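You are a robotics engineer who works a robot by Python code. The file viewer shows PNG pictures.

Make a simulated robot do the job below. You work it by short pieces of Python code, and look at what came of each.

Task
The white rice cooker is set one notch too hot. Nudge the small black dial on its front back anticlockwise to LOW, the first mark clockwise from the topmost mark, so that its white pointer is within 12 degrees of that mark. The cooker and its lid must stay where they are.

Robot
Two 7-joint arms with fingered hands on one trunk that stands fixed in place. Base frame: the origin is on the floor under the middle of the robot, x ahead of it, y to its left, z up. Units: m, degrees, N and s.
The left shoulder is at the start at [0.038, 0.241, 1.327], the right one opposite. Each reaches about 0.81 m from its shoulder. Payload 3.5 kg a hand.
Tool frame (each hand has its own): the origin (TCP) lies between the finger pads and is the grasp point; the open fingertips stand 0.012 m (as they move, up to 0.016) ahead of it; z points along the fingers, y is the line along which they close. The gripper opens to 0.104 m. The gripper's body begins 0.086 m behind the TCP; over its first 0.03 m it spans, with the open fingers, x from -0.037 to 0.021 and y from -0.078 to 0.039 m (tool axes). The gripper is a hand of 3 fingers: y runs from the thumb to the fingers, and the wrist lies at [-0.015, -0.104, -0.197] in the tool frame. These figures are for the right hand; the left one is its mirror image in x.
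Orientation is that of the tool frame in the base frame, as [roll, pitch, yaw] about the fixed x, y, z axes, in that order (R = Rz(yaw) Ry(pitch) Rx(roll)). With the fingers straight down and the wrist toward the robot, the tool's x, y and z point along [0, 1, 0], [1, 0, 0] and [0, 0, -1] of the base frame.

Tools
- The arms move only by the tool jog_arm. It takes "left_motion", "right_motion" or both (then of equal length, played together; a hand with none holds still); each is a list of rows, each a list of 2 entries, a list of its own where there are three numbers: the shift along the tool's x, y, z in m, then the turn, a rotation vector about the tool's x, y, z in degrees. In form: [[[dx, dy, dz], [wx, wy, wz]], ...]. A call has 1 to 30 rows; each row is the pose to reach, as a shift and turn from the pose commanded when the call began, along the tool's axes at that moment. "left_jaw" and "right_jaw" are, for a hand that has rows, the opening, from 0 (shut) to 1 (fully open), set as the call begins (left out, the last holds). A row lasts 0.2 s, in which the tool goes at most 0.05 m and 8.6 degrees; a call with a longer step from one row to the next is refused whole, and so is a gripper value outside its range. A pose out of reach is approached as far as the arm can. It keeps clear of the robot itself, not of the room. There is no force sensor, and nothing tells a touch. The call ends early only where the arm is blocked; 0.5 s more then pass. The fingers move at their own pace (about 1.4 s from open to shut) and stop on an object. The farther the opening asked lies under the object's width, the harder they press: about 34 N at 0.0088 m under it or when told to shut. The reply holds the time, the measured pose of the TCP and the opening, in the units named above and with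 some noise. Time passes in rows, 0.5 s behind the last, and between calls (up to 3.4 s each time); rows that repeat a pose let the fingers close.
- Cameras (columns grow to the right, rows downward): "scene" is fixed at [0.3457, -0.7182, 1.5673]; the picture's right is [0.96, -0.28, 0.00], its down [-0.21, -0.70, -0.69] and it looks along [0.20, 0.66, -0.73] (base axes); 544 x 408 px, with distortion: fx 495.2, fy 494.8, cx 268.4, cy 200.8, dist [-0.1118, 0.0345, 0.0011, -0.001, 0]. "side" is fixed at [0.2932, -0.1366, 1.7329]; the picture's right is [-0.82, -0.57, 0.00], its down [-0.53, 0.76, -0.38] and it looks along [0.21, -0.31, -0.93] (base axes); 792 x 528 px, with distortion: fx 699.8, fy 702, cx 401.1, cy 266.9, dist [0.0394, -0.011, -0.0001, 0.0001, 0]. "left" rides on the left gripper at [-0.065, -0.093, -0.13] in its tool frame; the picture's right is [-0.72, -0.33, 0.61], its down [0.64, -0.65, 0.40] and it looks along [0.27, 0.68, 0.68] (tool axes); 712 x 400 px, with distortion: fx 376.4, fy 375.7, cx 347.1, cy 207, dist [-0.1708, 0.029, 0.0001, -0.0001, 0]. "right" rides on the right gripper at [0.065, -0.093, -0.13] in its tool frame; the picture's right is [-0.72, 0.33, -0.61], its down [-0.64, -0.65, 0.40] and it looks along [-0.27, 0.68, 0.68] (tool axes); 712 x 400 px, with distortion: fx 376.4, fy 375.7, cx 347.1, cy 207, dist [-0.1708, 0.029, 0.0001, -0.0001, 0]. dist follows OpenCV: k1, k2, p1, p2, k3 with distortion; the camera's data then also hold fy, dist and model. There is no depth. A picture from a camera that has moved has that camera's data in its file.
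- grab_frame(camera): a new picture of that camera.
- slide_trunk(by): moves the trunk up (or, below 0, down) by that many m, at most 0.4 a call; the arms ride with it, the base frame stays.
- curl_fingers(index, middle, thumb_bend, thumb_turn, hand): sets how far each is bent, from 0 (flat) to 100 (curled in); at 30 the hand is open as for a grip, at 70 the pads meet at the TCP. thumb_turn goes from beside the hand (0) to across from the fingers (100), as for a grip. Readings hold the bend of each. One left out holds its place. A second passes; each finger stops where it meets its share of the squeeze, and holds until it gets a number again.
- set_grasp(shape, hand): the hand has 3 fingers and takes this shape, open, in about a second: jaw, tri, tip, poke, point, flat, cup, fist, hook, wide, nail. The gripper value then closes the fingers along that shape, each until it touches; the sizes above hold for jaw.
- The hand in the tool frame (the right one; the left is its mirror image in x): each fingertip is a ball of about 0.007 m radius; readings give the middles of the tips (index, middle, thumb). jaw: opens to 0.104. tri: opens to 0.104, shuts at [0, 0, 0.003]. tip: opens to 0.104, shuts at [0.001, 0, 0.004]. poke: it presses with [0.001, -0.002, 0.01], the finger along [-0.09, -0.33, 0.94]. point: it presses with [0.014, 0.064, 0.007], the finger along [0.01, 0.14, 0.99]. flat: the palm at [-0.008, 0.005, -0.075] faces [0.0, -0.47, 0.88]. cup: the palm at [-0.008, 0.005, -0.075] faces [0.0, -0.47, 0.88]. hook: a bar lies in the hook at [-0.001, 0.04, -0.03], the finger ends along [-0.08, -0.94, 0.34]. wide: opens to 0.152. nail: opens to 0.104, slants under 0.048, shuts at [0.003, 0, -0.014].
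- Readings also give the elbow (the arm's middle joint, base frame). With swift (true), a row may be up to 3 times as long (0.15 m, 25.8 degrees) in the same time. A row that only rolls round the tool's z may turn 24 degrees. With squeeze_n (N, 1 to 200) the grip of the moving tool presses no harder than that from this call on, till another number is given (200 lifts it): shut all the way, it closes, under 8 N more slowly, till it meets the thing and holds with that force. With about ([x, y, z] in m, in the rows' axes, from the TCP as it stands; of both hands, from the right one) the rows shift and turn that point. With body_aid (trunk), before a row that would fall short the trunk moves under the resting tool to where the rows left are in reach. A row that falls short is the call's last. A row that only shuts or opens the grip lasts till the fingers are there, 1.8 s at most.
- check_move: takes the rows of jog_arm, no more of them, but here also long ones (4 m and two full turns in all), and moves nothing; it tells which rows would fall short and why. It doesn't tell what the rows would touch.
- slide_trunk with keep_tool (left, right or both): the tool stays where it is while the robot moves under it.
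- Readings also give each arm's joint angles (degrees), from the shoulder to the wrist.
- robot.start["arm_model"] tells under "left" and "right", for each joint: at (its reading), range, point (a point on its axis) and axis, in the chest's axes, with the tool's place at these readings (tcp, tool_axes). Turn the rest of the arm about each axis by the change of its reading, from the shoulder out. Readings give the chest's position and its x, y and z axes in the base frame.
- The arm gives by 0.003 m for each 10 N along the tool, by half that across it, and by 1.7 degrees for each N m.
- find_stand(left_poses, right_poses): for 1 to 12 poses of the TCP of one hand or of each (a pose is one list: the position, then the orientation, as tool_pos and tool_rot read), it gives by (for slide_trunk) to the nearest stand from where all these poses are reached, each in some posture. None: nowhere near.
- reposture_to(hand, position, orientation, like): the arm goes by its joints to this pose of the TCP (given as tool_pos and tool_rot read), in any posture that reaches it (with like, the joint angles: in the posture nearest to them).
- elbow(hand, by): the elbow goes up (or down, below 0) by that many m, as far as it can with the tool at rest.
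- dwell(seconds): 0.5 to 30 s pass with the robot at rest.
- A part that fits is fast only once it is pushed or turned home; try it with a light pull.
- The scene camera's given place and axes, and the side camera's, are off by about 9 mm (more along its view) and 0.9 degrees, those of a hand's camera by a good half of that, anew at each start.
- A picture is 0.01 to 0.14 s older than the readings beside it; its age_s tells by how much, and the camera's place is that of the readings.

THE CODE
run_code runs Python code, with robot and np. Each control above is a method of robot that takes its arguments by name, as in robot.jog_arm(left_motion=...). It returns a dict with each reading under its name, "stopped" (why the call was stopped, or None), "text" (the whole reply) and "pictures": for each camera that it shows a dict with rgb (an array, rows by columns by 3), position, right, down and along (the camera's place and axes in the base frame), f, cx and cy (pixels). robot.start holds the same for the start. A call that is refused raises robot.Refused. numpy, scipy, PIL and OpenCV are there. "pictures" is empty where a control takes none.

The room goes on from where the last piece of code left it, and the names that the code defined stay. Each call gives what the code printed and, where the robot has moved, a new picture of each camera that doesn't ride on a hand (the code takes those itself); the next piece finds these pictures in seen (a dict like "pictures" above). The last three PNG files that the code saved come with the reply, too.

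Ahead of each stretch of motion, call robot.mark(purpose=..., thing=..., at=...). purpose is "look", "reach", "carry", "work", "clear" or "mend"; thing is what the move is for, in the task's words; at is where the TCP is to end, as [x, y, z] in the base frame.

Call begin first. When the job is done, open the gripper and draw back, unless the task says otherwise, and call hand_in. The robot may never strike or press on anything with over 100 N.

Request:
begin()

```text
The code runs in /workdir/runs/start0.
time: 0.0
left_tool_pos: [0.3421, -0.063, 1.0736]
left_tool_rot: [180.0, 0.0, 90.0]
left_finger_gap: 0.1036
left_shape: jaw
left_bend: [30.0, 30.0, 30.0, 97.0]
left_fingertips: [[-0.0063, 0.0582, 0.0035], [0.0107, 0.0586, 0.0041], [-0.0001, -0.0585, 0.0015]]
left_joint angles: [69.9, 0.2, -84.8, 116.4, 33.3, -115.2, 99.6]
left_elbow: [0.3182, 0.2141, 1.2093]
right_tool_pos: [0.3521, -0.4414, 1.152]
right_tool_rot: [180.0, 0.0, 89.9]
right_finger_gap: 0.1036
right_shape: jaw
right_bend: [30.0, 30.0, 30.0, 97.0]
right_fingertips: [[0.0062, 0.0579, 0.0029], [-0.0103, 0.0588, 0.0038], [-0.0002, -0.0585, 0.002]]
right_joint angles: [1.5, 144.6, -37.4, 129.3, 64.0, 1.1, 66.3]
right_elbow: [0.0671, -0.4339, 1.5636]
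trunk travel left (down, up): [-0.422, 0.332]
chest position: [0.0177, -0.0005, 1.3273]
chest axes: [[0.9987, 0.0, -0.0508], [0.0, 1.0, 0.0], [0.0508, 0.0, 0.9987]]
at 0 s; pictures: scene, side
```

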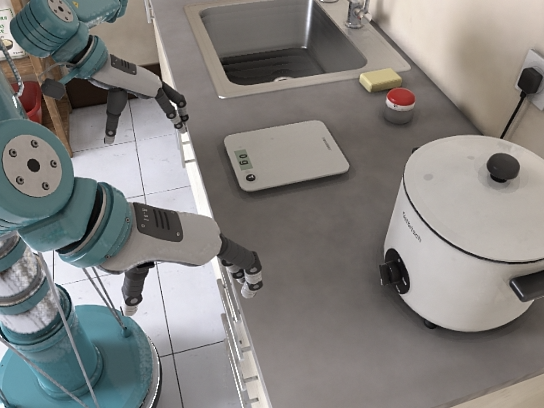

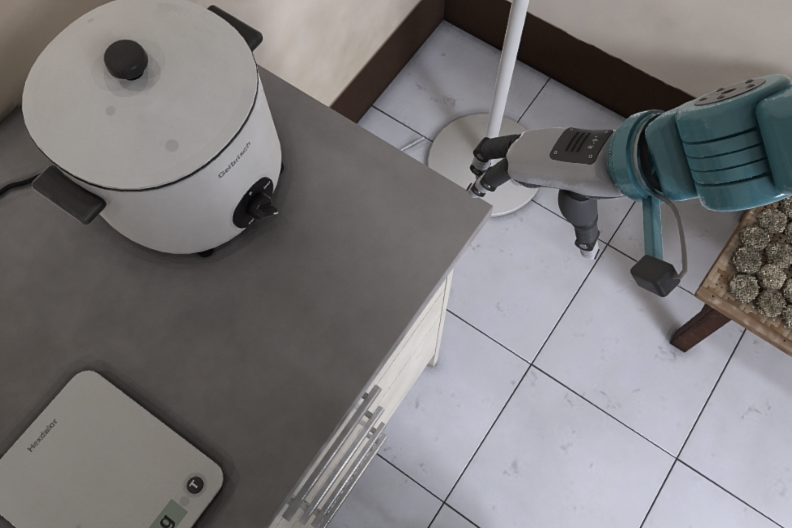

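```python
from PIL import Image
import cv2, os
print(robot.start.keys())
for k,v in robot.start['pictures'].items():
    print(k,{a:b for a,b in v.items() if a!='rgb'})
def crop(p,box,s,name):
    im=Image.fromarray(p['rgb']).crop(box); im=im.resize((im.width*s,im.height*s),Image.BICUBIC); im.save(name)
P0=robot.start['pictures']
crop(P0['scene'],(360,225,440,315),10,'a.png')
crop(P0['side'],(215,160,305,250),10,'b.png')
r=robot.grab_frame(camera='right')
print(r['text'])
Image.fromarray(r['pictures']['right']['rgb']).save('c.png')
print(robot.start['arm_model'])
```

```text
dict_keys(['stopped', 'text', 'time', 'left_tool_pos', 'left_tool_rot', 'left_finger_gap', 'left_shape', 'left_bend', 'left_fingertips', 'left_joint angles', 'left_elbow', 'right_tool_pos', 'right_tool_rot', 'right_finger_gap', 'right_shape', 'right_bend', 'right_fingertips', 'right_joint angles', 'right_elbow', 'trunk travel left (down, up)', 'chest position', 'chest axes', 'pictures', 'arm_model'])
scene {'position': array([ 0.3457, -0.7182,  1.5673]), 'right': array([ 0.9586, -0.2847,  0.    ]), 'down': array([-0.2072, -0.6978, -0.6857]), 'along': array([ 0.1952,  0.6573, -0.7279]), 'f': 495.2, 'cx': 268.4, 'cy': 200.8, 'fy': 494.8, 'dist': array([-0.1118,  0.0345,  0.0011, -0.001 ,  0.    ]), 'model': 'radial', 'age_s': 0.027}
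right {'position': array([ 0.2592, -0.3748,  1.2818]), 'right': array([ 0.3268, -0.7199,  0.6123]), 'down': array([-0.6519, -0.6408, -0.4054]), 'along': array([ 0.6843, -0.2666, -0.6788]), 'f': 376.4, 'cx': 347.1, 'cy': 207.0, 'fy': 375.7, 'dist': array([-1.708e-01,  2.900e-02,  1.000e-04, -1.000e-04,  0.000e+00]), 'model': 'radial', 'age_s': 0.031}
left {'position': array([ 0.2479, -0.1283,  1.2036]), 'right': array([-0.326 , -0.7186, -0.6143]), 'down': array([-0.6531,  0.641 , -0.4033]), 'along': array([ 0.6835,  0.2697, -0.6783]), 'f': 376.4, 'cx': 347.1, 'cy': 207.0, 'fy': 375.7, 'dist': array([-1.708e-01,  2.900e-02,  1.000e-04, -1.000e-04,  0.000e+00]), 'model': 'radial', 'age_s': 0.04}
side {'position': array([ 0.2932, -0.1366,  1.7329]), 'right': array([-0.8238, -0.5669,  0.    ]), 'down': array([-0.5252,  0.7631, -0.3766]), 'along': array([ 0.2135, -0.3102, -0.9264]), 'f': 699.8, 'cx': 401.1, 'cy': 266.9, 'fy': 702.0, 'dist': array([ 0.0394, -0.011 , -0.0001,  0.0001,  0.    ]), 'model': 'radial', 'age_s': 0.021}
taken
{'left': {'at': [69.88, 0.16, -84.78, 116.44, 33.34, -115.17, 99.59], 'range': [[-66.0, 170.0], [-23.0, 147.0], [-147.0, 147.0], [2.0, 144.0], [-164.0, 164.0], [-115.0, 115.0], [-172.0, 172.0]], 'point': [[0.02, 0.1735, 0.0], [0.02, 0.2405, 0.0], [0.105, 0.2408, -0.0311], [0.3042, 0.2127, -0.1013], [0.2942, 0.1205, -0.0887], [0.2208, -0.0485, -0.0454], [0.2561, -0.0485, -0.0876]], 'axis': [[0.0, -1.0, 0.0], [0.344, 0.0, 0.939], [-0.939, -0.0027, 0.344], [-0.3424, -0.091, -0.9352], [0.3878, 0.8929, -0.2289], [-0.7564, 0.1664, -0.6326], [-0.6417, -0.001, 0.767]], 'slides': [False, False, False, False, False, False, False], 'tcp': [0.3351, -0.0634, -0.2371], 'tool_axes': [[-0.0008, 1.0, 0.0006], [0.9987, 0.0008, 0.0509], [0.0509, 0.0006, -0.9987]]},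 'right': {'at': [1.49, 144.57, -37.42, 129.26, 64.0, 1.09, 66.33], 'range': [[-66.0, 170.0], [-23.0, 147.0], [-147.0, 147.0], [2.0, 144.0], [-164.0, 164.0], [-115.0, 115.0], [-172.0, 172.0]], 'point': [[0.02, -0.1735, 0.0], [0.02, -0.2405, 0.0], [0.0181, -0.293, 0.0737], [0.0367, -0.4296, 0.2362], [0.1074, -0.4529, 0.1795], [0.2277, -0.4561, 0.0333], [0.2629, -0.456, -0.0089]], 'axis': [[0.0, -1.0, 0.0], [-0.9997, 0.0, -0.0259], [-0.0211, -0.5796, 0.8146], [0.5955, 0.6472, 0.476], [0.6352, -0.0166, -0.7721], [0.7031, -0.4012, 0.5871], [0.6412, 0.0008, -0.7674]], 'slides': [False, False, False, False, False, False, False], 'tcp': [0.3419, -0.4408, -0.1584], 'tool_axes': [[-0.0007, 1.0, 0.0005], [0.9987, 0.0007, 0.0503], [0.0503, 0.0005, -0.9987]]}}
at 0 s; pictures: a.png, b.png, c.png
```

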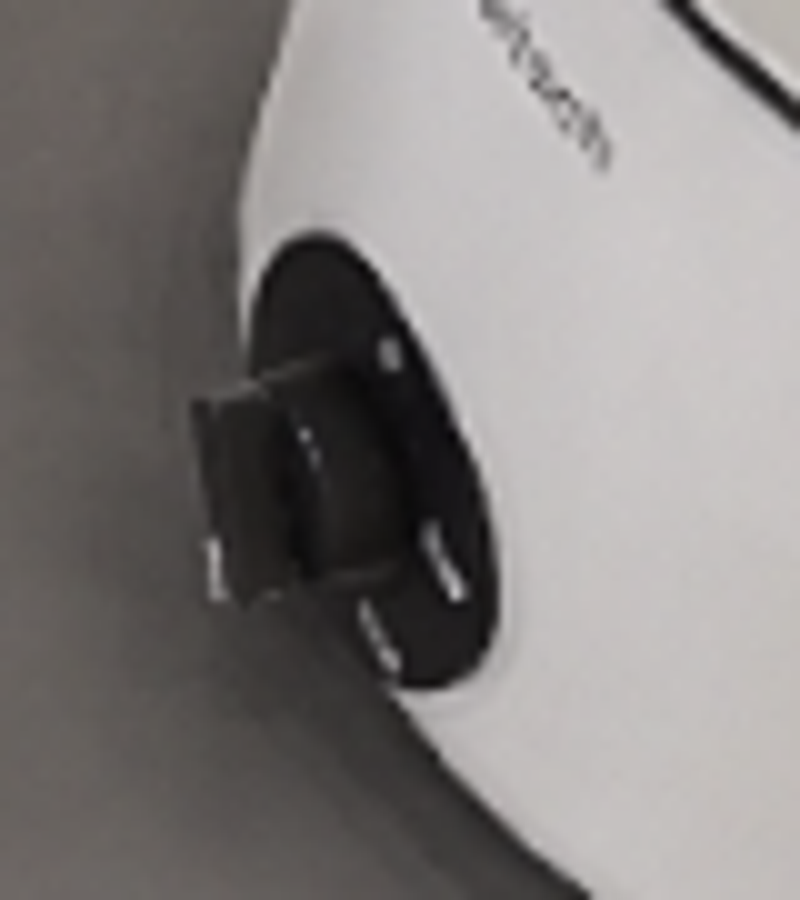

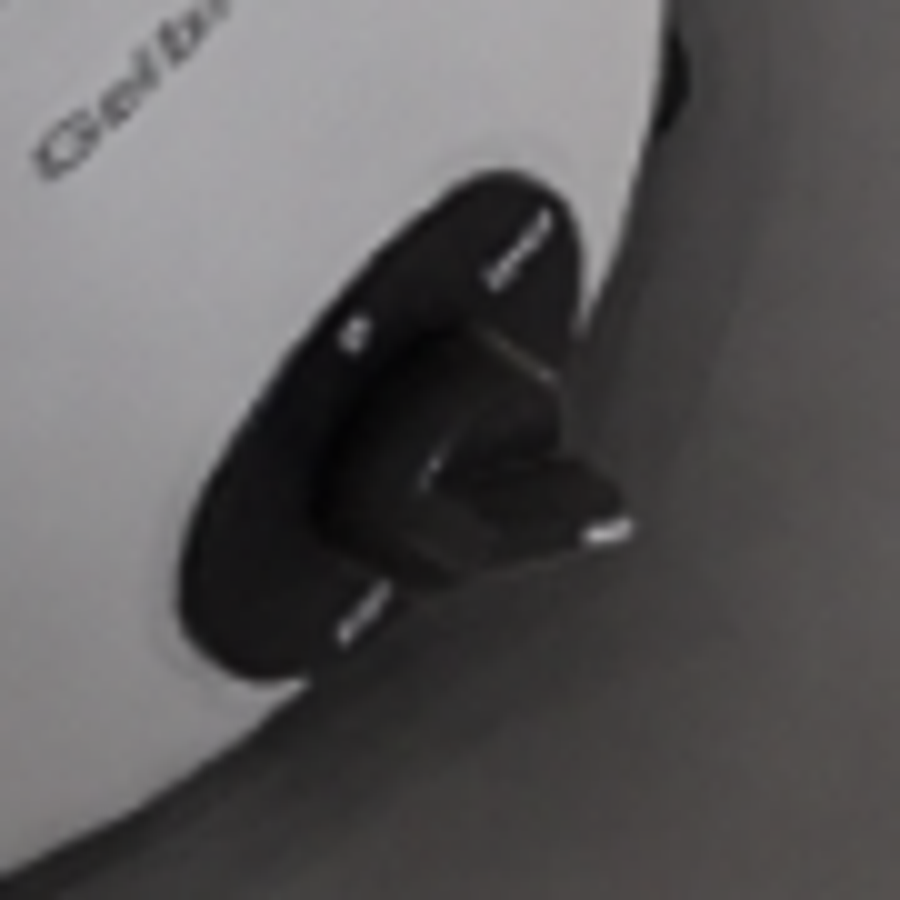

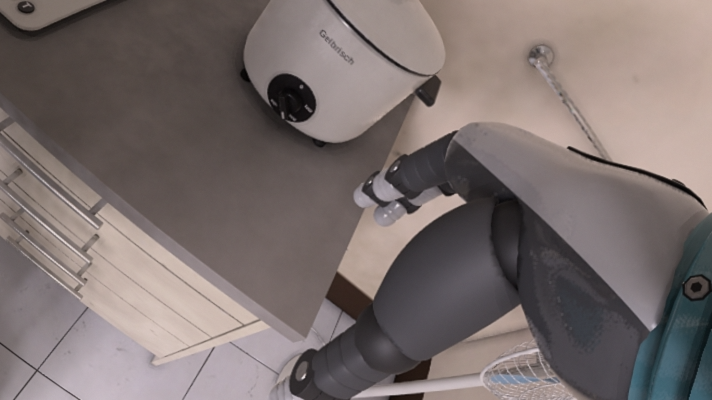

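```python
R0=r['pictures']['right']
crop(R0,(255,62,330,137),12,'a.png')
l=robot.grab_frame(camera='left'); L0=l['pictures']['left']
Image.fromarray(L0['rgb']).save('b.png')
```

```text
at 0 s; pictures: a.png, b.png
```

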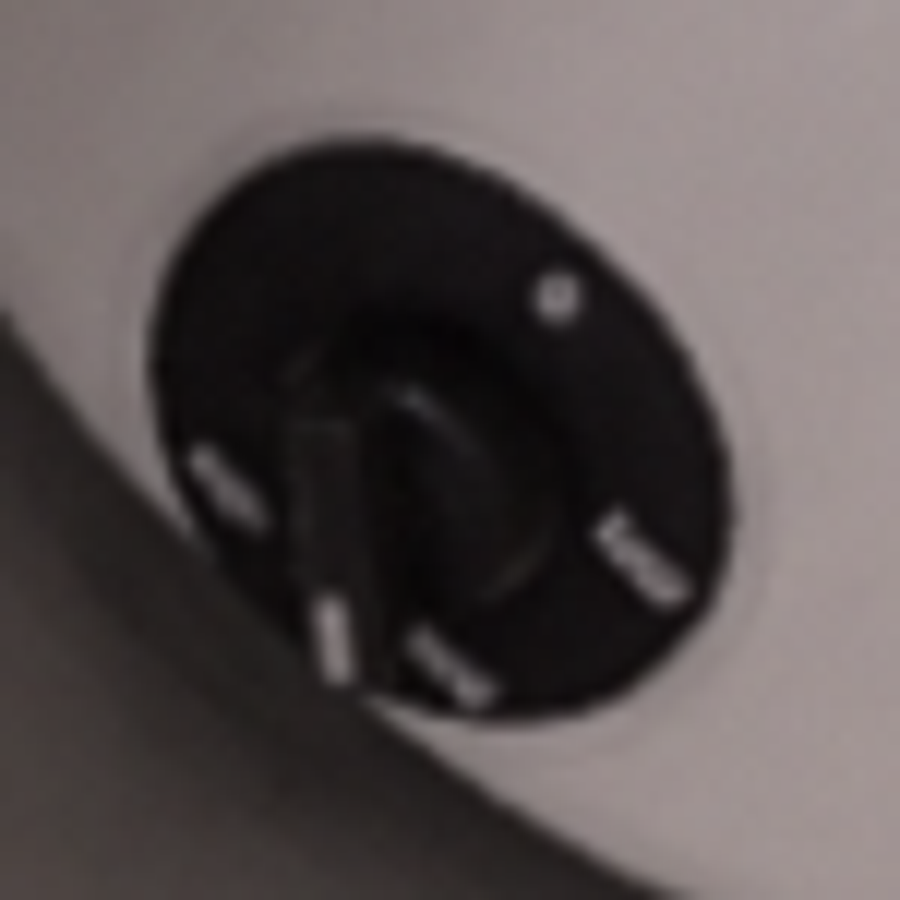

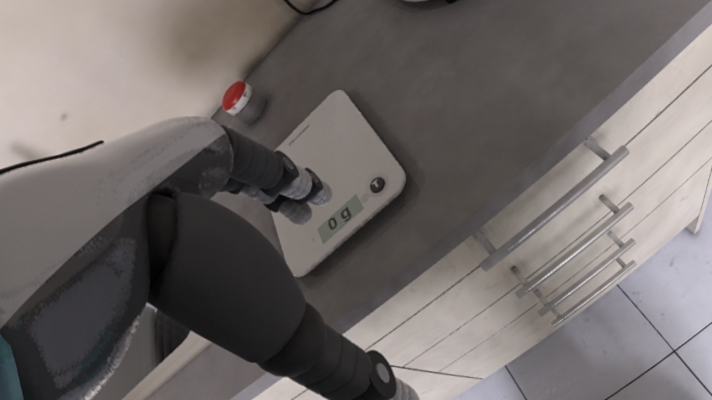

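```python
from scipy.spatial.transform import Rotation as Rot
from scipy.optimize import least_squares
np.set_printoptions(precision=4,suppress=True)
def KM(p): return np.array([[p['f'],0,p['cx']],[0,p['fy'],p['cy']],[0,0,1.]])
def RM(p):
    M=np.array([p['right'],p['down'],p['along']]); u,s,vt=np.linalg.svd(M); return u@vt
def ray(p,uv):
    x=cv2.undistortPointsIter(np.array([[uv]],float),KM(p),np.array(p['dist']),None,None,(3,100,1e-9))[0,0] if hasattr(cv2,'undistortPointsIter') else cv2.undistortPoints(np.array([[uv]],float),KM(p),np.array(p['dist']))[0,0]
    d=RM(p).T@np.array([x[0],x[1],1]); return np.array(p['position']),d/np.linalg.norm(d)
def proj(p,X):
    X=np.atleast_2d(X); c=(X-np.array(p['position']))@RM(p).T
    return cv2.projectPoints(c,np.zeros(3),np.zeros(3),KM(p),np.array(p['dist']))[0][:,0]
def tri(obs):
    A=np.zeros((3,3));b=np.zeros(3);rs=[]
    for p,uv in obs:
        o,d=ray(p,uv);M=np.eye(3)-np.outer(d,d);A+=M;b+=M@o;rs.append((o,M))
    X=np.linalg.solve(A,b);return X,[round(float(np.linalg.norm(M@(X-o))),4) for o,M in rs]
def un(box,s,xy): return (box[0]+(xy[0]+.5)/s-.5, box[1]+(xy[1]+.5)/s-.5)
sc=lambda *xy:(P0['scene'],un((360,225),10,xy))
sd=lambda *xy:(P0['side'],un((215,160),10,xy))
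rh=lambda *xy:(R0,un((255,62),12,xy))
pts={'O':[sc(390,353),sd(355,333),rh(556,297)],
'LOW':[sc(443,562),sd(518,250),rh(642,563)],
'HIGH':[sc(380,637),rh(452,667)],
'WARM':[sd(364,612),rh(228,488)],
'ptr':[sc(215,570),sd(608,531),rh(333,640)],
'plate':[sc(372,460),sd(381,427),rh(442,430)]}
X={}
for k,o in pts.items():
    X[k],e=tri(o);print(k,X[k],e)
print('lid knob',tri([(P0['scene'],(503,164)),(P0['side'],(125,57))]))
print('counter corner',tri([(R0,(306,338)),(P0['side'],(493,206))]))
print('scale T',tri([(L0,(377,185)),(P0['side'],(195,485)),(P0['scene'],(250.5,177.5))]))
```

```text
O [ 0.6581 -0.3601  0.9905] [0.009, 0.0078, 0.0017]
LOW [ 0.658  -0.3858  0.9725] [0.009, 0.0078, 0.0017]
HIGH [ 0.649  -0.3802  0.9476] [0.0048, 0.0048]
WARM [ 0.6675 -0.3462  0.9354] [0.0018, 0.0018]
ptr [ 0.633  -0.3672  0.9555] [0.0091, 0.0076, 0.0021]
plate [ 0.661  -0.3603  0.9638] [0.0096, 0.0076, 0.0025]
lid knob (array([ 0.778 , -0.3593,  1.1485]), [0.0085, 0.0085])
counter corner (array([ 0.4313, -0.5482,  0.9131]), [0.0017, 0.0017])
scale T (array([ 0.5125, -0.0655,  0.9285]), [0.007, 0.0061, 0.0113])
at 0 s; pictures: none, as the robot has not moved
```

```python
from PIL import ImageDraw
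def pose(rd,h='right'):
    return np.array(rd[h+'_tool_pos']),Rot.from_euler('xyz',rd[h+'_tool_rot'],degrees=True).as_matrix()
def tips(rd,h='right'):
    p,R=pose(rd,h); return p+np.array(rd[h+'_fingertips'])@R.T
def over(p,box,s,name,X=None,gamma=1.0):
    a=(255*(p['rgb']/255.)**gamma).astype(np.uint8)
    im=Image.fromarray(a).crop(box); im=im.resize((im.width*s,im.height*s),Image.BICUBIC)
    if X is not None:
        d=ImageDraw.Draw(im)
        for u,v in proj(p,X):
            x=(u-box[0]+.5)*s-.5;y=(v-box[1]+.5)*s-.5
            d.ellipse([x-2,y-2,x+2,y+2],fill=(255,0,0))
    if name: im.save(name)
    return im
T=np.vstack([tips(robot.start,'right'),tips(robot.start,'left')])
over(P0['scene'],(90,70,370,330),4,'a.png',T)
over(P0['side'],(440,110,640,280),5,'b.png',T)
over(R0,(0,0,460,400),3,'c.png',T)
```

```text
at 0 s; pictures: a.png, b.png, c.png
```

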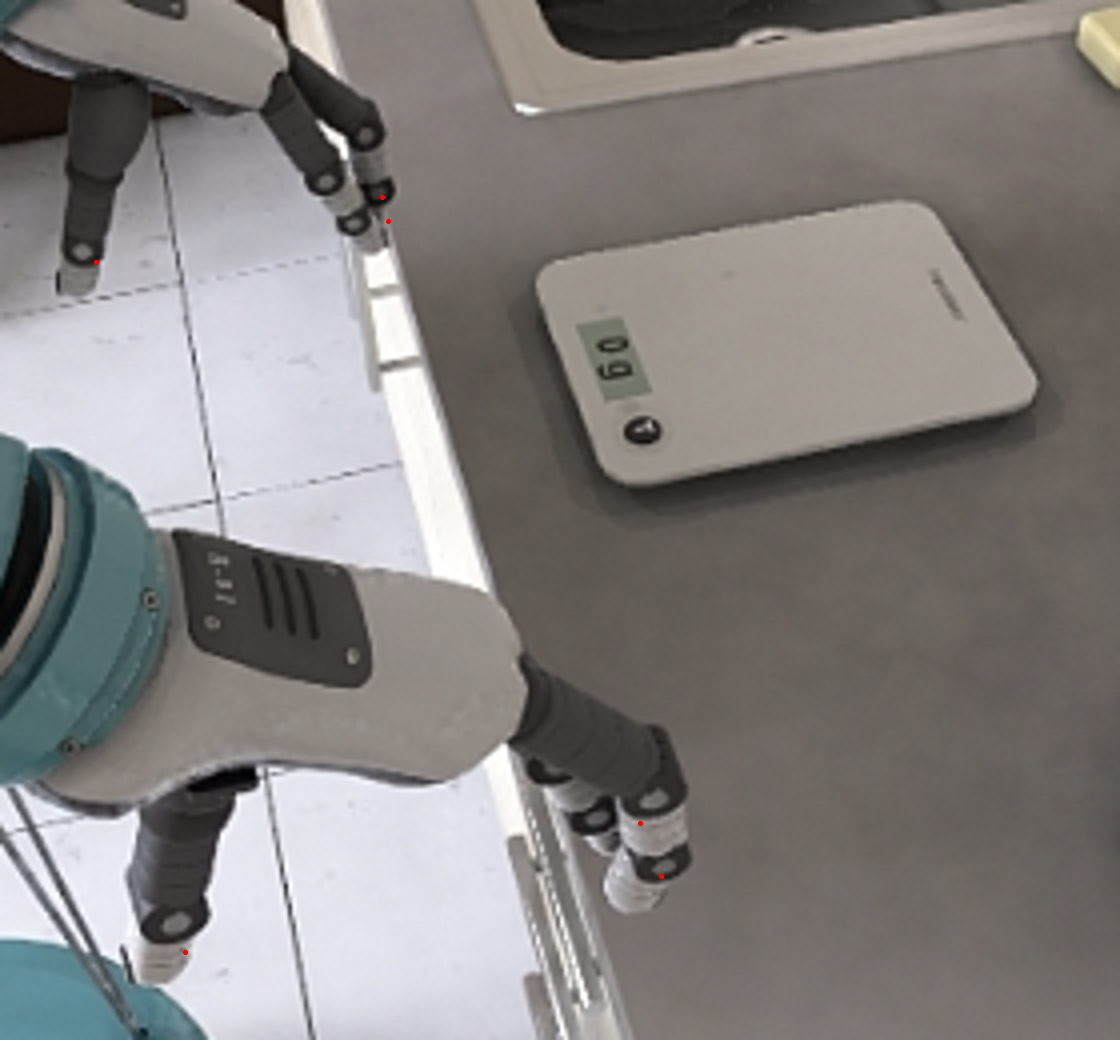

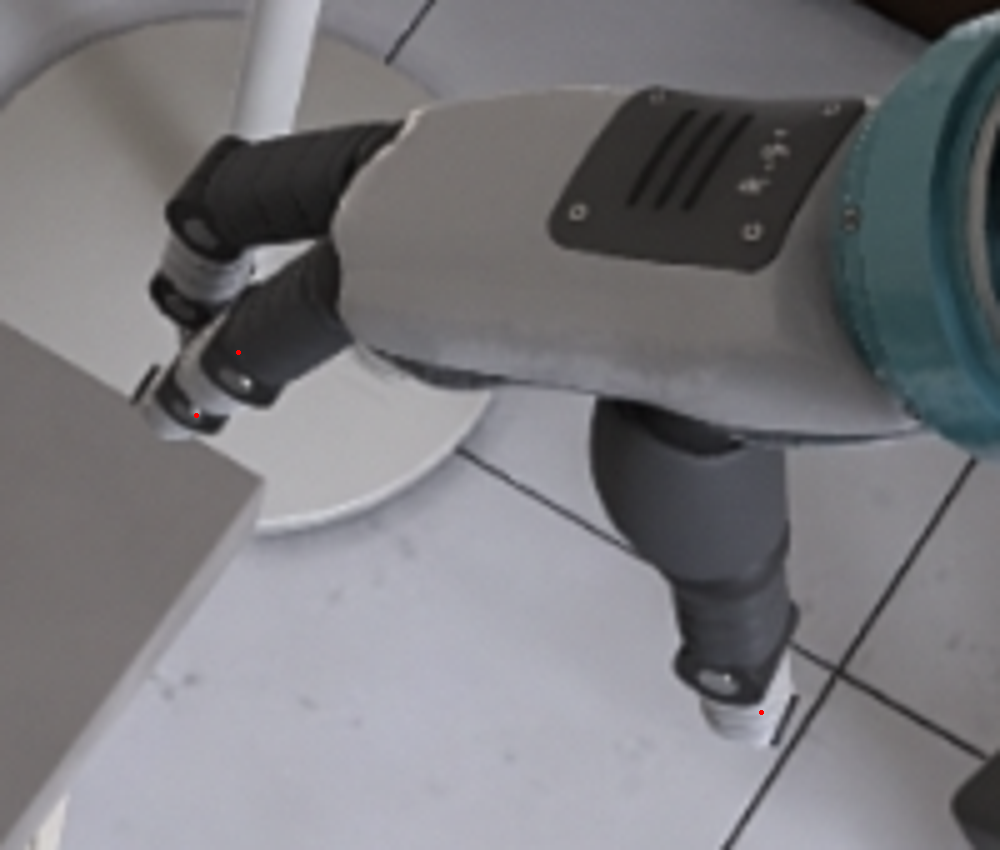

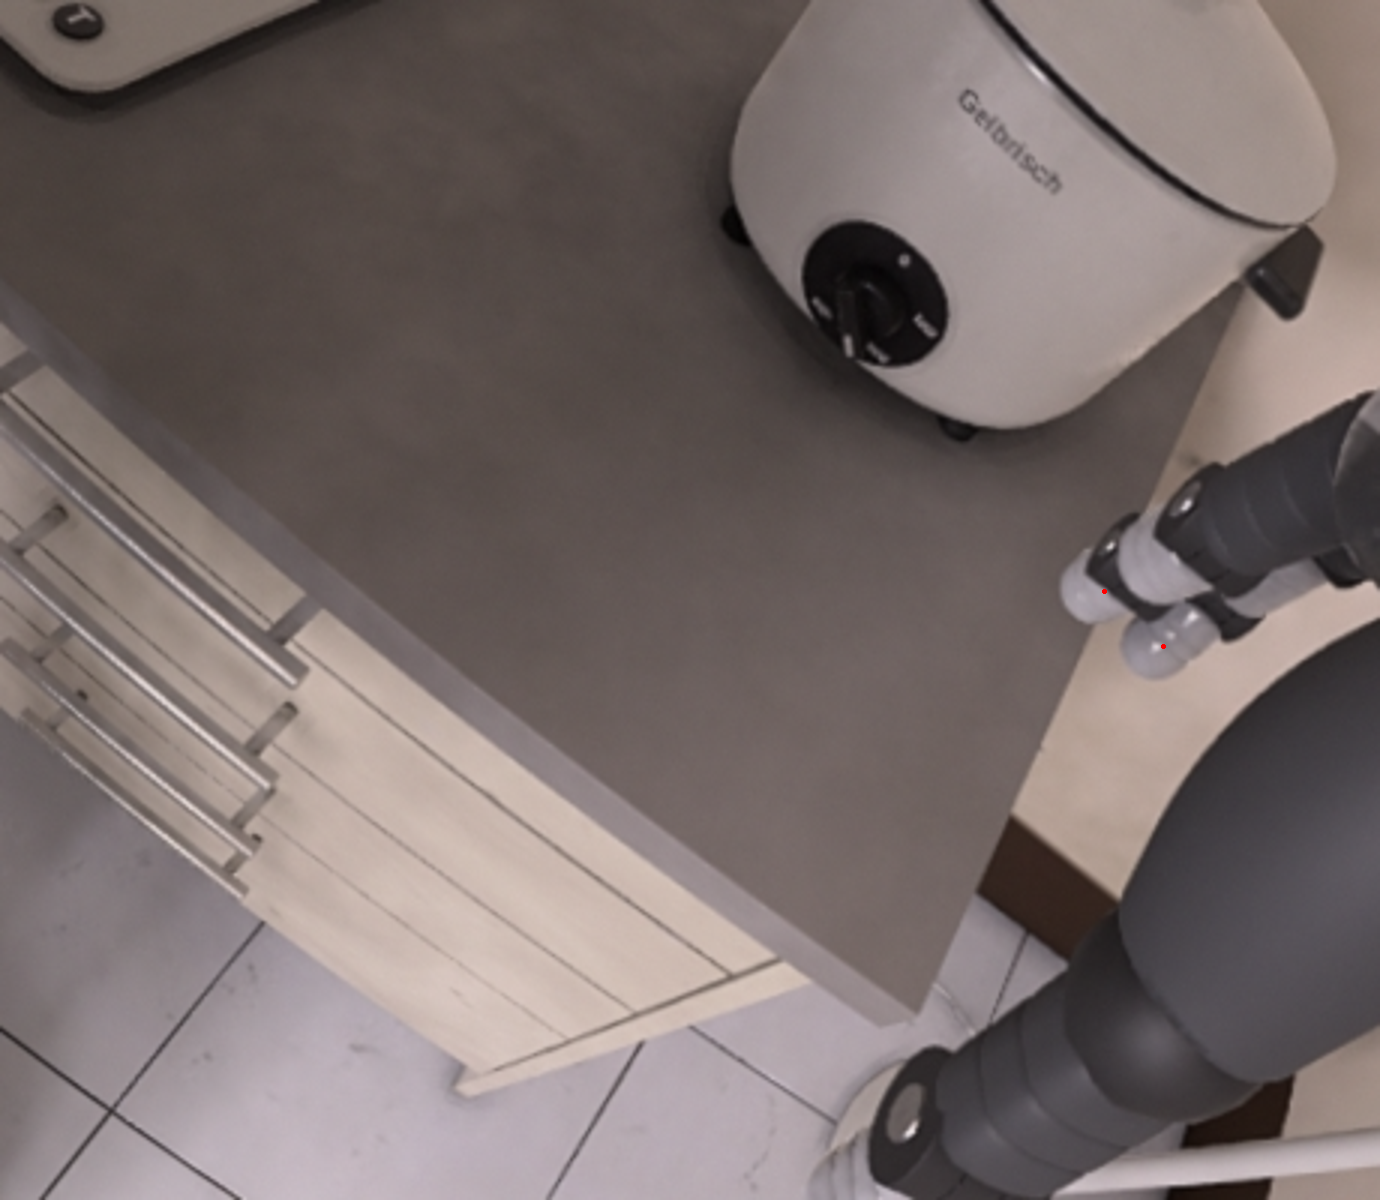

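```python
cams={'scene':P0['scene'],'side':P0['side'],'R0':R0,'L0':L0}
def adj(p,d,mount=False):
    # d: shift and rotation in camera axes
    M=RM(p); q=dict(p); q['position']=np.array(p['position'])+M.T@d[:3]
    M2=Rot.from_rotvec(d[3:6]).as_matrix().T@M
    q['right'],q['down'],q['along']=M2; return q
TR=tips(robot.start,'right');TL=tips(robot.start,'left')
u4=lambda *xy:un((90,70),4,xy);u5=lambda *xy:un((440,110),5,xy);u3=lambda *xy:un((0,0),3,xy)
known=[('scene',TR[2],u4(160,960),1.5),('scene',TR[1],u4(634,886),1.2),('scene',TL[2],u4(77,277),1.2),('scene',TL[0],u4(365,235),1.5),
('side',TR[2],u5(740,715),1.5),('side',TR[0],u5(172,410),1.5),('R0',TR[0],u3(1092,590),1.5),('R0',TR[1],u3(1155,647),1.5)]
free={'O':[('scene',sc(390,353)[1]),('side',sd(355,333)[1]),('R0',rh(556,297)[1])],
'LOW':[('scene',sc(443,562)[1]),('side',sd(518,250)[1]),('R0',rh(642,563)[1])],
'HIGH':[('scene',sc(380,637)[1]),('R0',rh(452,667)[1])],
'WARM':[('side',sd(364,612)[1]),('R0',rh(228,488)[1])],
'ptr':[('scene',sc(215,570)[1]),('side',sd(608,531)[1]),('R0',rh(333,640)[1])],
'plate':[('scene',sc(372,460)[1]),('side',sd(381,427)[1]),('R0',rh(442,430)[1])],
'T':[('scene',u4(643,430)),('side',(195,485)),('L0',(377,185)),('R0',u3(78,21))],
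'G':[('side',sd(57,150)[1]),('R0',u3(967,100))],
'h':[('scene',sc(592,150)[1]),('R0',u3(1053,184))],
'corner':[('R0',u3(917,1014)),('side',u5(262,481))],
'lidknob':[('scene',(503,164)),('side',(125,57))]}
names=list(free);cn=list(cams)
x0=np.concatenate([np.zeros(24)]+[tri([(cams[c],uv) for c,uv in free[n]])[0] for n in names])
sig={'scene':(.006,.009),'side':(.006,.009),'R0':(.003,.005),'L0':(.003,.005)}
def res(x):
    C={c:adj(cams[c],x[6*i:6*i+6]) for i,c in enumerate(cn)};out=[]
    for i,c in enumerate(cn): out+=list(x[6*i:6*i+3]/sig[c][0])+list(x[6*i+3:6*i+6]/sig[c][1])
    for c,Xk,uv,s in known: out+=list((proj(C[c],Xk)[0]-uv)/s)
    for j,n in enumerate(names):
        for c,uv in free[n]: out+=list((proj(C[c],x[24+3*j:27+3*j])[0]-uv)/(1.5 if n=='lidknob' else .5))
    return np.array(out)
s=least_squares(res,x0,x_scale=0.01);print(s.cost);print(s.x[:24].reshape(4,6))
Xb={n:s.x[24+3*j:27+3*j] for j,n in enumerate(names)}
for n in names: print(n,Xb[n])
C={c:adj(cams[c],s.x[6*i:6*i+6]) for i,c in enumerate(cn)}
for n in ['O','LOW','HIGH','WARM','ptr']:
    d=Xb[n]-Xb['plate'];print(n,d,np.degrees(np.arctan2(-d[1],d[2])),np.hypot(d[1],d[2]))
print(np.round(s.fun,1))
```

```text
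9.3458986821168
[[ 0.0019  0.0002 -0.0051  0.0083  0.0099 -0.0057]
 [ 0.0038 -0.0031  0.0006 -0.0065 -0.001  -0.0009]
 [ 0.0019 -0.0001 -0.003  -0.0025  0.0005 -0.0012]
 [ 0.0045 -0.0008 -0.0004  0.0008  0.0049  0.0002]]
O [ 0.6621 -0.3605  0.9906]
LOW [ 0.662  -0.3863  0.9723]
HIGH [ 0.6622 -0.3788  0.9422]
WARM [ 0.6624 -0.3463  0.939 ]
ptr [ 0.637  -0.3675  0.9551]
plate [ 0.6651 -0.3606  0.9637]
T [ 0.5153 -0.0662  0.9283]
G [ 0.6659 -0.3378  1.0643]
h [ 0.6636 -0.3839  1.0652]
corner [ 0.4284 -0.5468  0.9163]
lidknob [ 0.7805 -0.3606  1.1526]
O [-0.003   0.0001  0.027 ] -0.14179471851971906 0.026968660256473802
LOW [-0.003  -0.0257  0.0086] 71.4483099134368 0.02713113961530273
HIGH [-0.0029 -0.0182 -0.0215] 139.7515619343257 0.028177701490101983
WARM [-0.0027  0.0142 -0.0247] -150.04188914655788 0.028493413025047015
ptr [-0.0281 -0.0069 -0.0086] 141.2474338639429 0.01104091129154608
[ 0.3  0.  -0.8  0.9  1.1 -0.6  0.6 -0.5  0.1 -0.7 -0.1 -0.1  0.6 -0.
 -1.  -0.5  0.1 -0.2  1.5 -0.3 -0.1  0.2  1.   0.  -0.2  0.2 -0.2  0.6
  0.  -0.3  0.5  0.3  0.7 -1.   1.1 -0.1  0.3 -0.2 -0.7 -0.8  0.   0.1
 -0.1  0.5  0.5 -0.1  0.1  0.4  0.1  0.3  0.2 -0.4 -0.   0.1  0.  -0.1
  0.  -0.2 -0.2 -0.  -0.1  0.  -0.1  0.3  0.4  0.1 -0.  -0.6 -0.1 -0.2
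 -0.1  0.7  0.  -0.  -0.4 -0.6  0.3 -0.  -0.8  0.  -0.1  0.4  0.4  0.1
  0.1 -0.4 -0.   0.3 -0.1 -0.   0.  -0.1  0.2 -0.1  0.1  0.1]
at 0 s; pictures: none, as the robot has not moved
```

```python
c0=np.array([0.662,-0.3606,0.9632])
def dirv(a): a=np.radians(a); return np.array([0,-np.sin(a),np.cos(a)])
ex=np.array([1.,0,0])
def model(c,ang,r=.016,h1=.013,h2=.025,w=.007,Lb=.0155,Rp=.036):
    Ls=[]
    for hh,rr in((0,Rp),(0,r),(h1,r)):
        Ls.append(np.array([c-hh*ex+rr*dirv(a) for a in range(0,361,6)]))
    u=dirv(ang);v=dirv(ang+90)
    q=[(1,1),(1,-1),(-1,-1),(-1,1),(1,1)]
    for hh in (h1,h2): Ls.append(np.array([c-hh*ex+a*Lb*u+b*w/2*v for a,b in q]))
    return Ls
def overL(p,box,s,Ls,gamma=.55,name=None):
    im=over(p,box,s,None,None,gamma);d=ImageDraw.Draw(im)
    for Lk in Ls:
        uv=(proj(p,Lk)-np.array(box[:2])+.5)*s-.5
        d.line([tuple(a) for a in uv],fill=(255,60,60),width=1)
    if name: im.save(name)
    return im
Ls=model(c0,140)
overL(C['scene'],(365,238,425,298),14,Ls,name='a.png');overL(C['side'],(225,170,289,234),14,Ls,name='b.png');overL(C['R0'],(262,68,322,128),14,Ls,name='c.png')
def Rtool(th,tilt=0):
    # thumb at th degrees clockwise from the top, fingers along +x
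    y=-dirv(th);z=ex;x=np.cross(y,z);R=np.c_[x,y,z]
    return R@Rot.from_euler('x',tilt,degrees=True).as_matrix()
def rows_from(p0,R0_,poses): return [[list(map(float,R0_.T@(p-p0))),list(map(float,Rot.from_matrix(R0_.T@R).as_rotvec(degrees=True)))] for p,R in poses]
def eul(R): return list(map(float,Rot.from_matrix(R).as_euler('xyz',degrees=True)))
pg=np.array([0.637,c0[1],c0[2]])
p0,Rs=pose(robot.start)
print(robot.find_stand(right_poses=[list(map(float,pg))+eul(Rtool(t)) for t in (50,15,-20)])['text'])
ps=[(pg-.08*ex,Rtool(50)),(pg,Rtool(50)),(pg,Rtool(15)),(pg,Rtool(-20)),(pg-.1*ex,Rtool(-20))]
print(rows_from(p0,Rs,ps)[0])
print(robot.check_move(right_motion=rows_from(p0,Rs,ps))['text'])
```

```text
by: -0.1
[[0.08115749471676624, 0.2047586653875681, 0.1888], [-45.57423797630379, -97.51201023434848, -97.59140372539565]]
every row is in reach
right fingertips at the last pose, as now bent (base frame): [[0.539, -0.385, 0.911], [0.54, -0.369, 0.904], [0.538, -0.339, 1.019]]
at 0 s; pictures: scene, side, a.png, b.png, c.png
```

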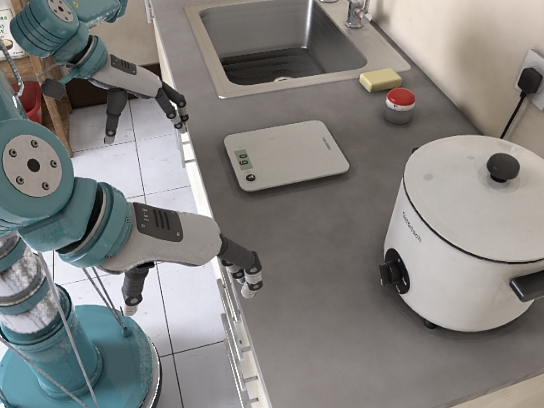

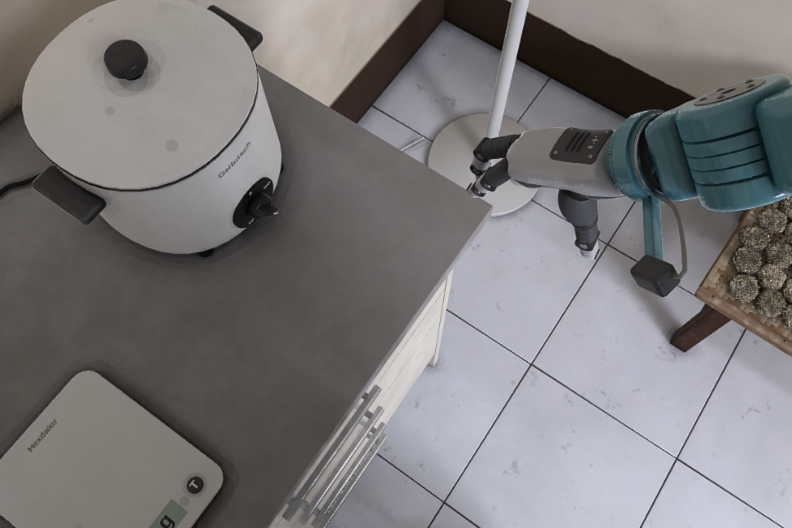

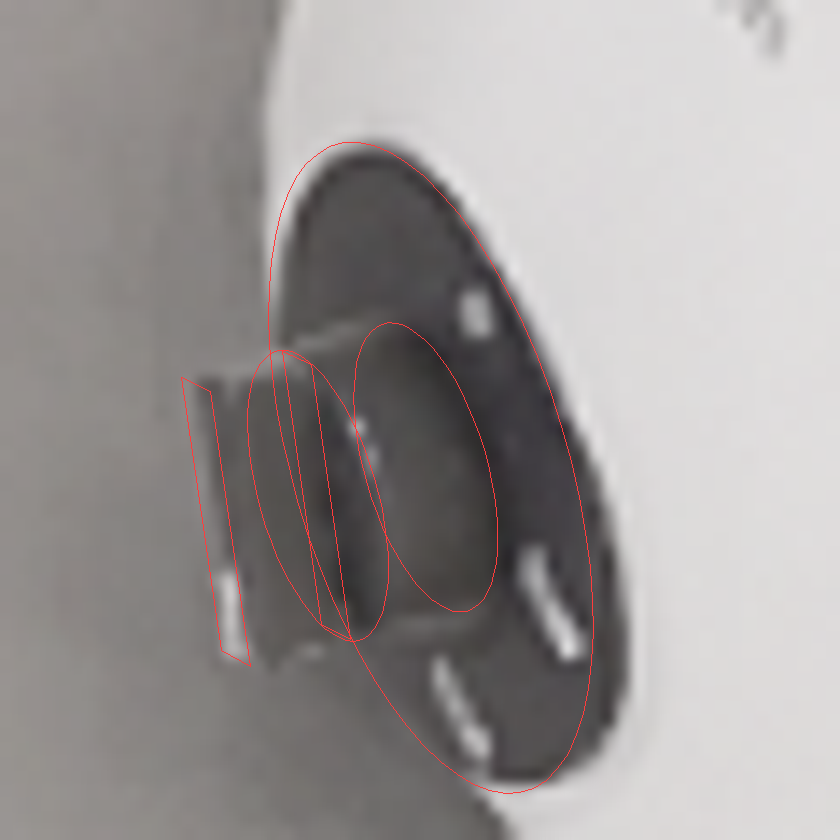

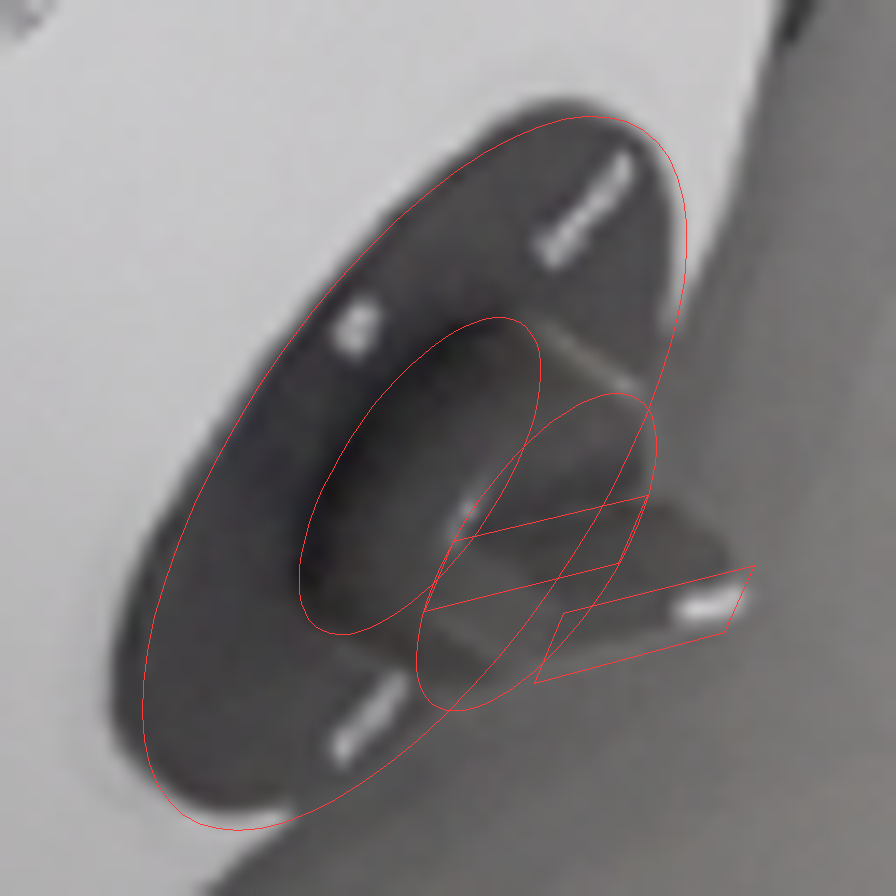

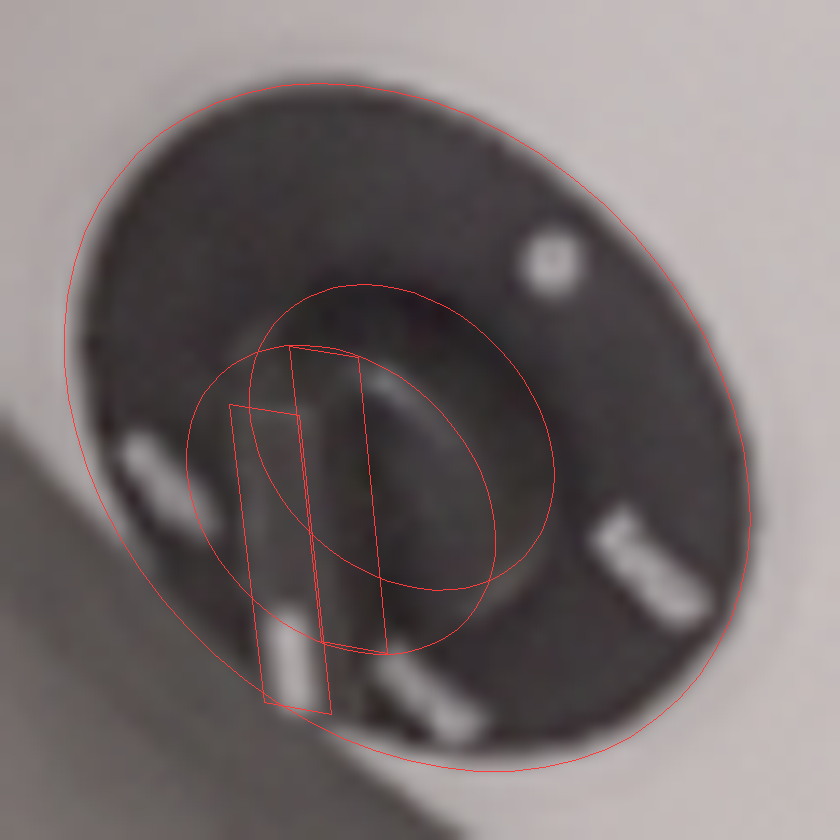

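```python
AM=robot.start['arm_model']['right']
chp=np.array(robot.start['chest position']);chR=np.array(robot.start['chest axes']).T
def fk(q,chp=chp,chR=chR):
    R=np.eye(3);t=np.zeros(3);js=[]
    for i in range(7):
        a=np.array(AM['axis'][i]);a/=np.linalg.norm(a);pt=np.array(AM['point'][i])
        js.append(chp+chR@(R@pt+t))
        Ri=Rot.from_rotvec(a*np.radians(q[i]-AM['at'][i])).as_matrix()
        t=R@(pt-Ri@pt)+t;R=R@Ri
    return chp+chR@(R@np.array(AM['tcp'])+t),chR@R@np.array(AM['tool_axes']).T,js
print(fk(AM['at'])[:2])
rg=np.array(AM['range'])
def ik(p,R,q0):
    def f(q):
        a,B,_=fk(q);return np.r_[(a-p)*1000,Rot.from_matrix(B@R.T).as_rotvec(degrees=True)*3,(q-q0)*.02]
    s=least_squares(f,np.clip(q0,rg[:,0]+1e-3,rg[:,1]-1e-3),bounds=(rg[:,0],rg[:,1]));return s.x,np.linalg.norm(s.fun[:6])
TILT=-8
print('wrist at grasp',pg+Rtool(50,TILT)@np.array([-.015,-.104,-.197]), 'z axis',Rtool(50,TILT)[:,2])
Rg=Rtool(50,TILT)
ppre=pg-0.05*ex+np.array([0,0,0.012])
def smooth(n): t=np.arange(1,n+1)/n; return 0.5*(3*t**2-2*t**3)+0.5*t
rv=Rot.from_matrix(Rs.T@Rg).as_rotvec()
path=[]
N=24
b1=p0+np.array([0.07,0.02,-0.03]);b2=ppre+np.array([-0.09,0,0.04])
for t in smooth(N):
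    p=(1-t)**3*p0+3*(1-t)**2*t*b1+3*(1-t)*t*t*b2+t**3*ppre
    path.append((p,Rs@Rot.from_rotvec(rv*t).as_matrix()))
full=path+[(pg,Rg)]+[(pg,Rtool(a,TILT)) for a in (35,20,5,-10,-20,-30)]
q=np.array(AM['at'])
hp=np.array([[.065,-.093,-.13],[-.015,-.104,-.197],[.015,.031,-.075],[0,.02,0],[0,-.02,0]])
for p,R in full:
    q,e=ik(p,R,q);print(p,np.round(q),round(e,1),'elbow',fk(q)[2][3],'z',np.round((p+hp@R.T)[:,2],3))
print(robot.check_move(right_motion=rows_from(p0,Rs,full[:-1]))['text'])
```

```text
(array([ 0.3511, -0.4413,  1.1517]), array([[-0.0007,  1.    , -0.0005],
       [ 1.    ,  0.0007,  0.0005],
       [ 0.0005, -0.0005, -1.    ]]))
wrist at grasp [ 0.4564 -0.4509  1.0585] z axis [ 0.9903  0.1066 -0.0895]
[ 0.357  -0.4399  1.1498] [  4. 141. -36. 130.  61.  -4.  65.] 0.0 elbow [ 0.0575 -0.4453  1.5492] z [1.275 1.345 1.225 1.15  1.149]
[ 0.363  -0.438   1.1468] [  6. 136. -35. 130.  57.  -8.  63.] 0.0 elbow [ 0.0502 -0.4606  1.5347] z [1.267 1.34  1.221 1.148 1.146]
[ 0.3698 -0.4356  1.1429] [  8. 132. -34. 131.  52. -13.  62.] 0.0 elbow [ 0.0458 -0.475   1.5187] z [1.257 1.333 1.217 1.144 1.142]
[ 0.3776 -0.4326  1.1381] [  9. 128. -33. 131.  46. -17.  60.] 0.0 elbow [ 0.0443 -0.488   1.5017] z [1.244 1.325 1.211 1.14  1.136]
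[ 0.3862 -0.4291  1.1323] [  9. 124. -32. 132.  40. -20.  58.] 0.0 elbow [ 0.0455 -0.4997  1.484 ] z [1.23  1.315 1.203 1.134 1.13 ]
[ 0.3954 -0.425   1.1254] [  9. 120. -31. 132.  34. -23.  56.] 0.0 elbow [ 0.0489 -0.51    1.4654] z [1.215 1.303 1.194 1.128 1.123]
[ 0.4054 -0.4205  1.1176] [  7. 116. -29. 132.  28. -25.  52.] 0.0 elbow [ 0.0538 -0.5189  1.4461] z [1.197 1.29  1.182 1.12  1.115]
[ 0.4159 -0.4155  1.1088] [  5. 112. -28. 132.  22. -27.  49.] 0.0 elbow [ 0.0596 -0.5264  1.4257] z [1.179 1.275 1.169 1.111 1.107]
[ 0.4269 -0.4102  1.0993] [  2. 107. -25. 131.  17. -28.  43.] 0.0 elbow [ 0.0655 -0.5326  1.4037] z [1.16  1.259 1.155 1.101 1.097]
[ 0.4383 -0.4047  1.0891] [ -3. 103. -21. 129.  12. -29.  37.] 0.0 elbow [ 0.0703 -0.5375  1.3795] z [1.14  1.242 1.139 1.091 1.088]
[ 0.45   -0.3991  1.0784] [-10.  97. -14. 127.  10. -28.  27.] 0.0 elbow [ 0.072  -0.5411  1.3501] z [1.12  1.224 1.122 1.079 1.078]
[ 0.4621 -0.3935  1.0673] [-32.  98.   4. 125.  -2. -26.  31.] 0.0 elbow [ 0.088  -0.5391  1.3478] z [1.101 1.205 1.104 1.067 1.067]
[ 0.4742 -0.3881  1.0563] [-47. 101.  15. 122. -15. -25.  38.] 0.0 elbow [ 0.1063 -0.5354  1.3475] z [1.083 1.187 1.086 1.055 1.057]
[ 0.4865 -0.3829  1.0453] [-58. 104.  23. 118. -28. -24.  44.] 0.0 elbow [ 0.1229 -0.5313  1.3435] z [1.066 1.17  1.068 1.043 1.047]
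[ 0.4987 -0.3782  1.0347] [-66. 106.  28. 114. -40. -24.  49.] 0.0 elbow [ 0.1381 -0.5267  1.3379] z [1.051 1.153 1.05  1.031 1.038]
[ 0.5107 -0.374   1.0246] [-66. 113.  22. 110. -54. -27.  61.] 0.0 elbow [ 0.1678 -0.5138  1.348 ] z [1.038 1.138 1.033 1.02  1.029]
[ 0.5225 -0.3703  1.0152] [-66. 122.  15. 105. -64. -34.  71.] 0.0 elbow [ 0.2042 -0.4918  1.3607] z [1.026 1.124 1.017 1.009 1.021]
[ 0.5339 -0.3673  1.0066] [-66. 139.   0. 101. -65. -49.  81.] 2.3 elbow [ 0.2617 -0.4373  1.3819] z [1.017 1.111 1.003 1.    1.014]
[ 0.5449 -0.3649  0.999 ] [-66. 141.  -0.  99. -69. -47.  81.] 12.4 elbow [ 0.2658 -0.432   1.3835] z [1.01  1.1   0.99  0.991 1.007]
[ 0.5551 -0.3631  0.9923] [-66. 142.  -0.  96. -72. -44.  80.] 21.6 elbow [ 0.2693 -0.4275  1.3848] z [1.005 1.091 0.979 0.983 1.002]
[ 0.5646 -0.3618  0.9866] [-66. 143.  -0.  95. -75. -42.  80.] 30.0 elbow [ 0.2723 -0.4232  1.386 ] z [1.001 1.084 0.97  0.976 0.997]
[ 0.5732 -0.3611  0.9819] [-66. 144.  -0.  93. -78. -40.  79.] 37.3 elbow [ 0.2749 -0.4195  1.387 ] z [0.998 1.078 0.962 0.971 0.993]
[ 0.5807 -0.3607  0.9781] [-66. 144.  -0.  91. -81. -39.  79.] 43.5 elbow [ 0.277  -0.4163  1.3878] z [0.997 1.074 0.955 0.966 0.99 ]
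[ 0.587  -0.3606  0.9752] [-66. 145.  -0.  90. -83. -38.  78.] 48.6 elbow [ 0.2787 -0.4138  1.3884] z [0.996 1.071 0.951 0.962 0.988]
[ 0.637  -0.3606  0.9632] [-66. 147.   4.  85. -86. -30.  86.] 77.2 elbow [ 0.285  -0.4038  1.3909] z [0.984 1.059 0.939 0.95  0.976]
[ 0.637  -0.3606  0.9632] [-66. 147.   6.  86. -82. -22.  71.] 66.1 elbow [ 0.2856 -0.4027  1.3913] z [1.016 1.079 0.938 0.947 0.979]
[ 0.637  -0.3606  0.9632] [-66. 147.   9.  87. -63. -13.  42.] 59.8 elbow [ 0.2862 -0.4015  1.3917] z [1.045 1.091 0.939 0.945 0.982]
[ 0.637  -0.3606  0.9632] [-66. 147.  12.  89. -15. -11. -17.] 59.5 elbow [ 0.2868 -0.4004  1.3922] z [1.067 1.094 0.942 0.943 0.983]
[ 0.637  -0.3606  0.9632] [-66. 147.  14.  91.  18. -17. -60.] 65.5 elbow [ 0.2873 -0.3994  1.3927] z [1.083 1.089 0.946 0.944 0.983]
[ 0.637  -0.3606  0.9632] [-66. 147.  15.  92.  26. -23. -74.] 72.2 elbow [ 0.2876 -0.3989  1.393 ] z [1.089 1.081 0.949 0.945 0.982]
[ 0.637  -0.3606  0.9632] [-66. 147.  16.  94.  29. -29. -85.] 80.7 elbow [ 0.2878 -0.3985  1.3932] z [1.091 1.069 0.953 0.946 0.98 ]
every row is in reach
right fingertips at the last pose, as now bent (base frame): [[0.631, -0.385, 0.911], [0.632, -0.369, 0.904], [0.647, -0.339, 1.018]]
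at 0 s; pictures: scene, side
```

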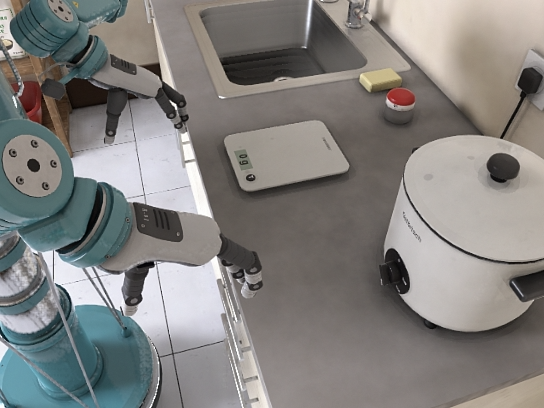

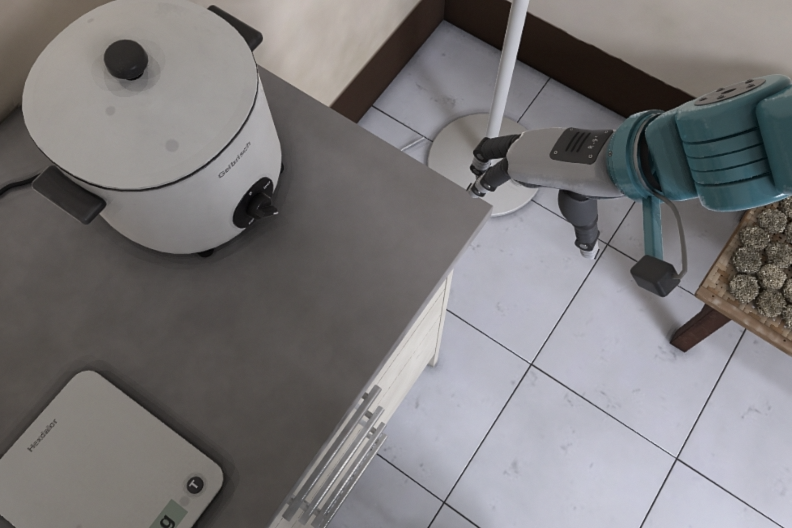

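```python
ext=path+[(pg,Rg),(pg,Rtool(15,TILT)),(pg,Rtool(-35,TILT)),(pg-.1*ex+[0,0,.04],Rtool(-20,TILT))]
ck=robot.check_move(right_motion=rows_from(p0,Rs,ext));print(ck['text'])
if 'every row is in reach' in ck['text']:
    robot.mark(purpose='reach',thing='black dial of the rice cooker',at=list(map(float,ppre)))
    rd=robot.jog_arm(right_motion=rows_from(p0,Rs,path),right_jaw=0.25)
    print(rd['text']);cmd=path[-1]
    R1=robot.grab_frame(camera='right')['pictures']['right'];rd1=rd
    Image.fromarray(R1['rgb']).resize((1424,800),Image.BICUBIC).save('a.png')
```

```text
every row is in reach
right fingertips at the last pose, as now bent (base frame): [[0.531, -0.385, 0.951], [0.532, -0.369, 0.944], [0.547, -0.34, 1.058]]
time: 5.3
left_tool_pos: [0.342, -0.0631, 1.0737]
left_tool_rot: [180.0, 0.0, 90.0]
left_finger_gap: 0.1036
left_shape: jaw
left_bend: [30.0, 30.0, 30.0, 97.0]
left_fingertips: [[-0.0063, 0.0582, 0.0035], [0.0107, 0.0586, 0.0041], [-0.0001, -0.0585, 0.0015]]
left_joint angles: [69.7, 0.2, -84.9, 116.4, 33.2, -115.0, 99.6]
left_elbow: [0.3184, 0.2157, 1.2129]
right_tool_pos: [0.5849, -0.3601, 0.9749]
right_tool_rot: [-97.8, 50.2, -89.4]
right_finger_gap: 0.0271
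right_shape: jaw
right_bend: [60.0, 60.0, 59.0, 100.0]
right_fingertips: [[0.006, 0.0196, 0.0042], [-0.0103, 0.0201, 0.0048], [-0.0003, -0.0206, 0.0032]]
right_joint angles: [58.2, 61.0, -90.8, 74.6, 7.2, 19.7, -58.0]
right_elbow: [0.1785, -0.4902, 1.2289]
right joints allow a turn about the tool's z of: [100.0, -240.0]
trunk travel left (down, up): [-0.422, 0.332]
chest position: [0.0182, 0.0005, 1.3289]
chest axes: [[0.9987, 0.0, -0.0501], [0.0, 1.0, 0.0], [0.0501, 0.0, 0.9987]]
at 5 s; pictures: scene, side, a.png
```

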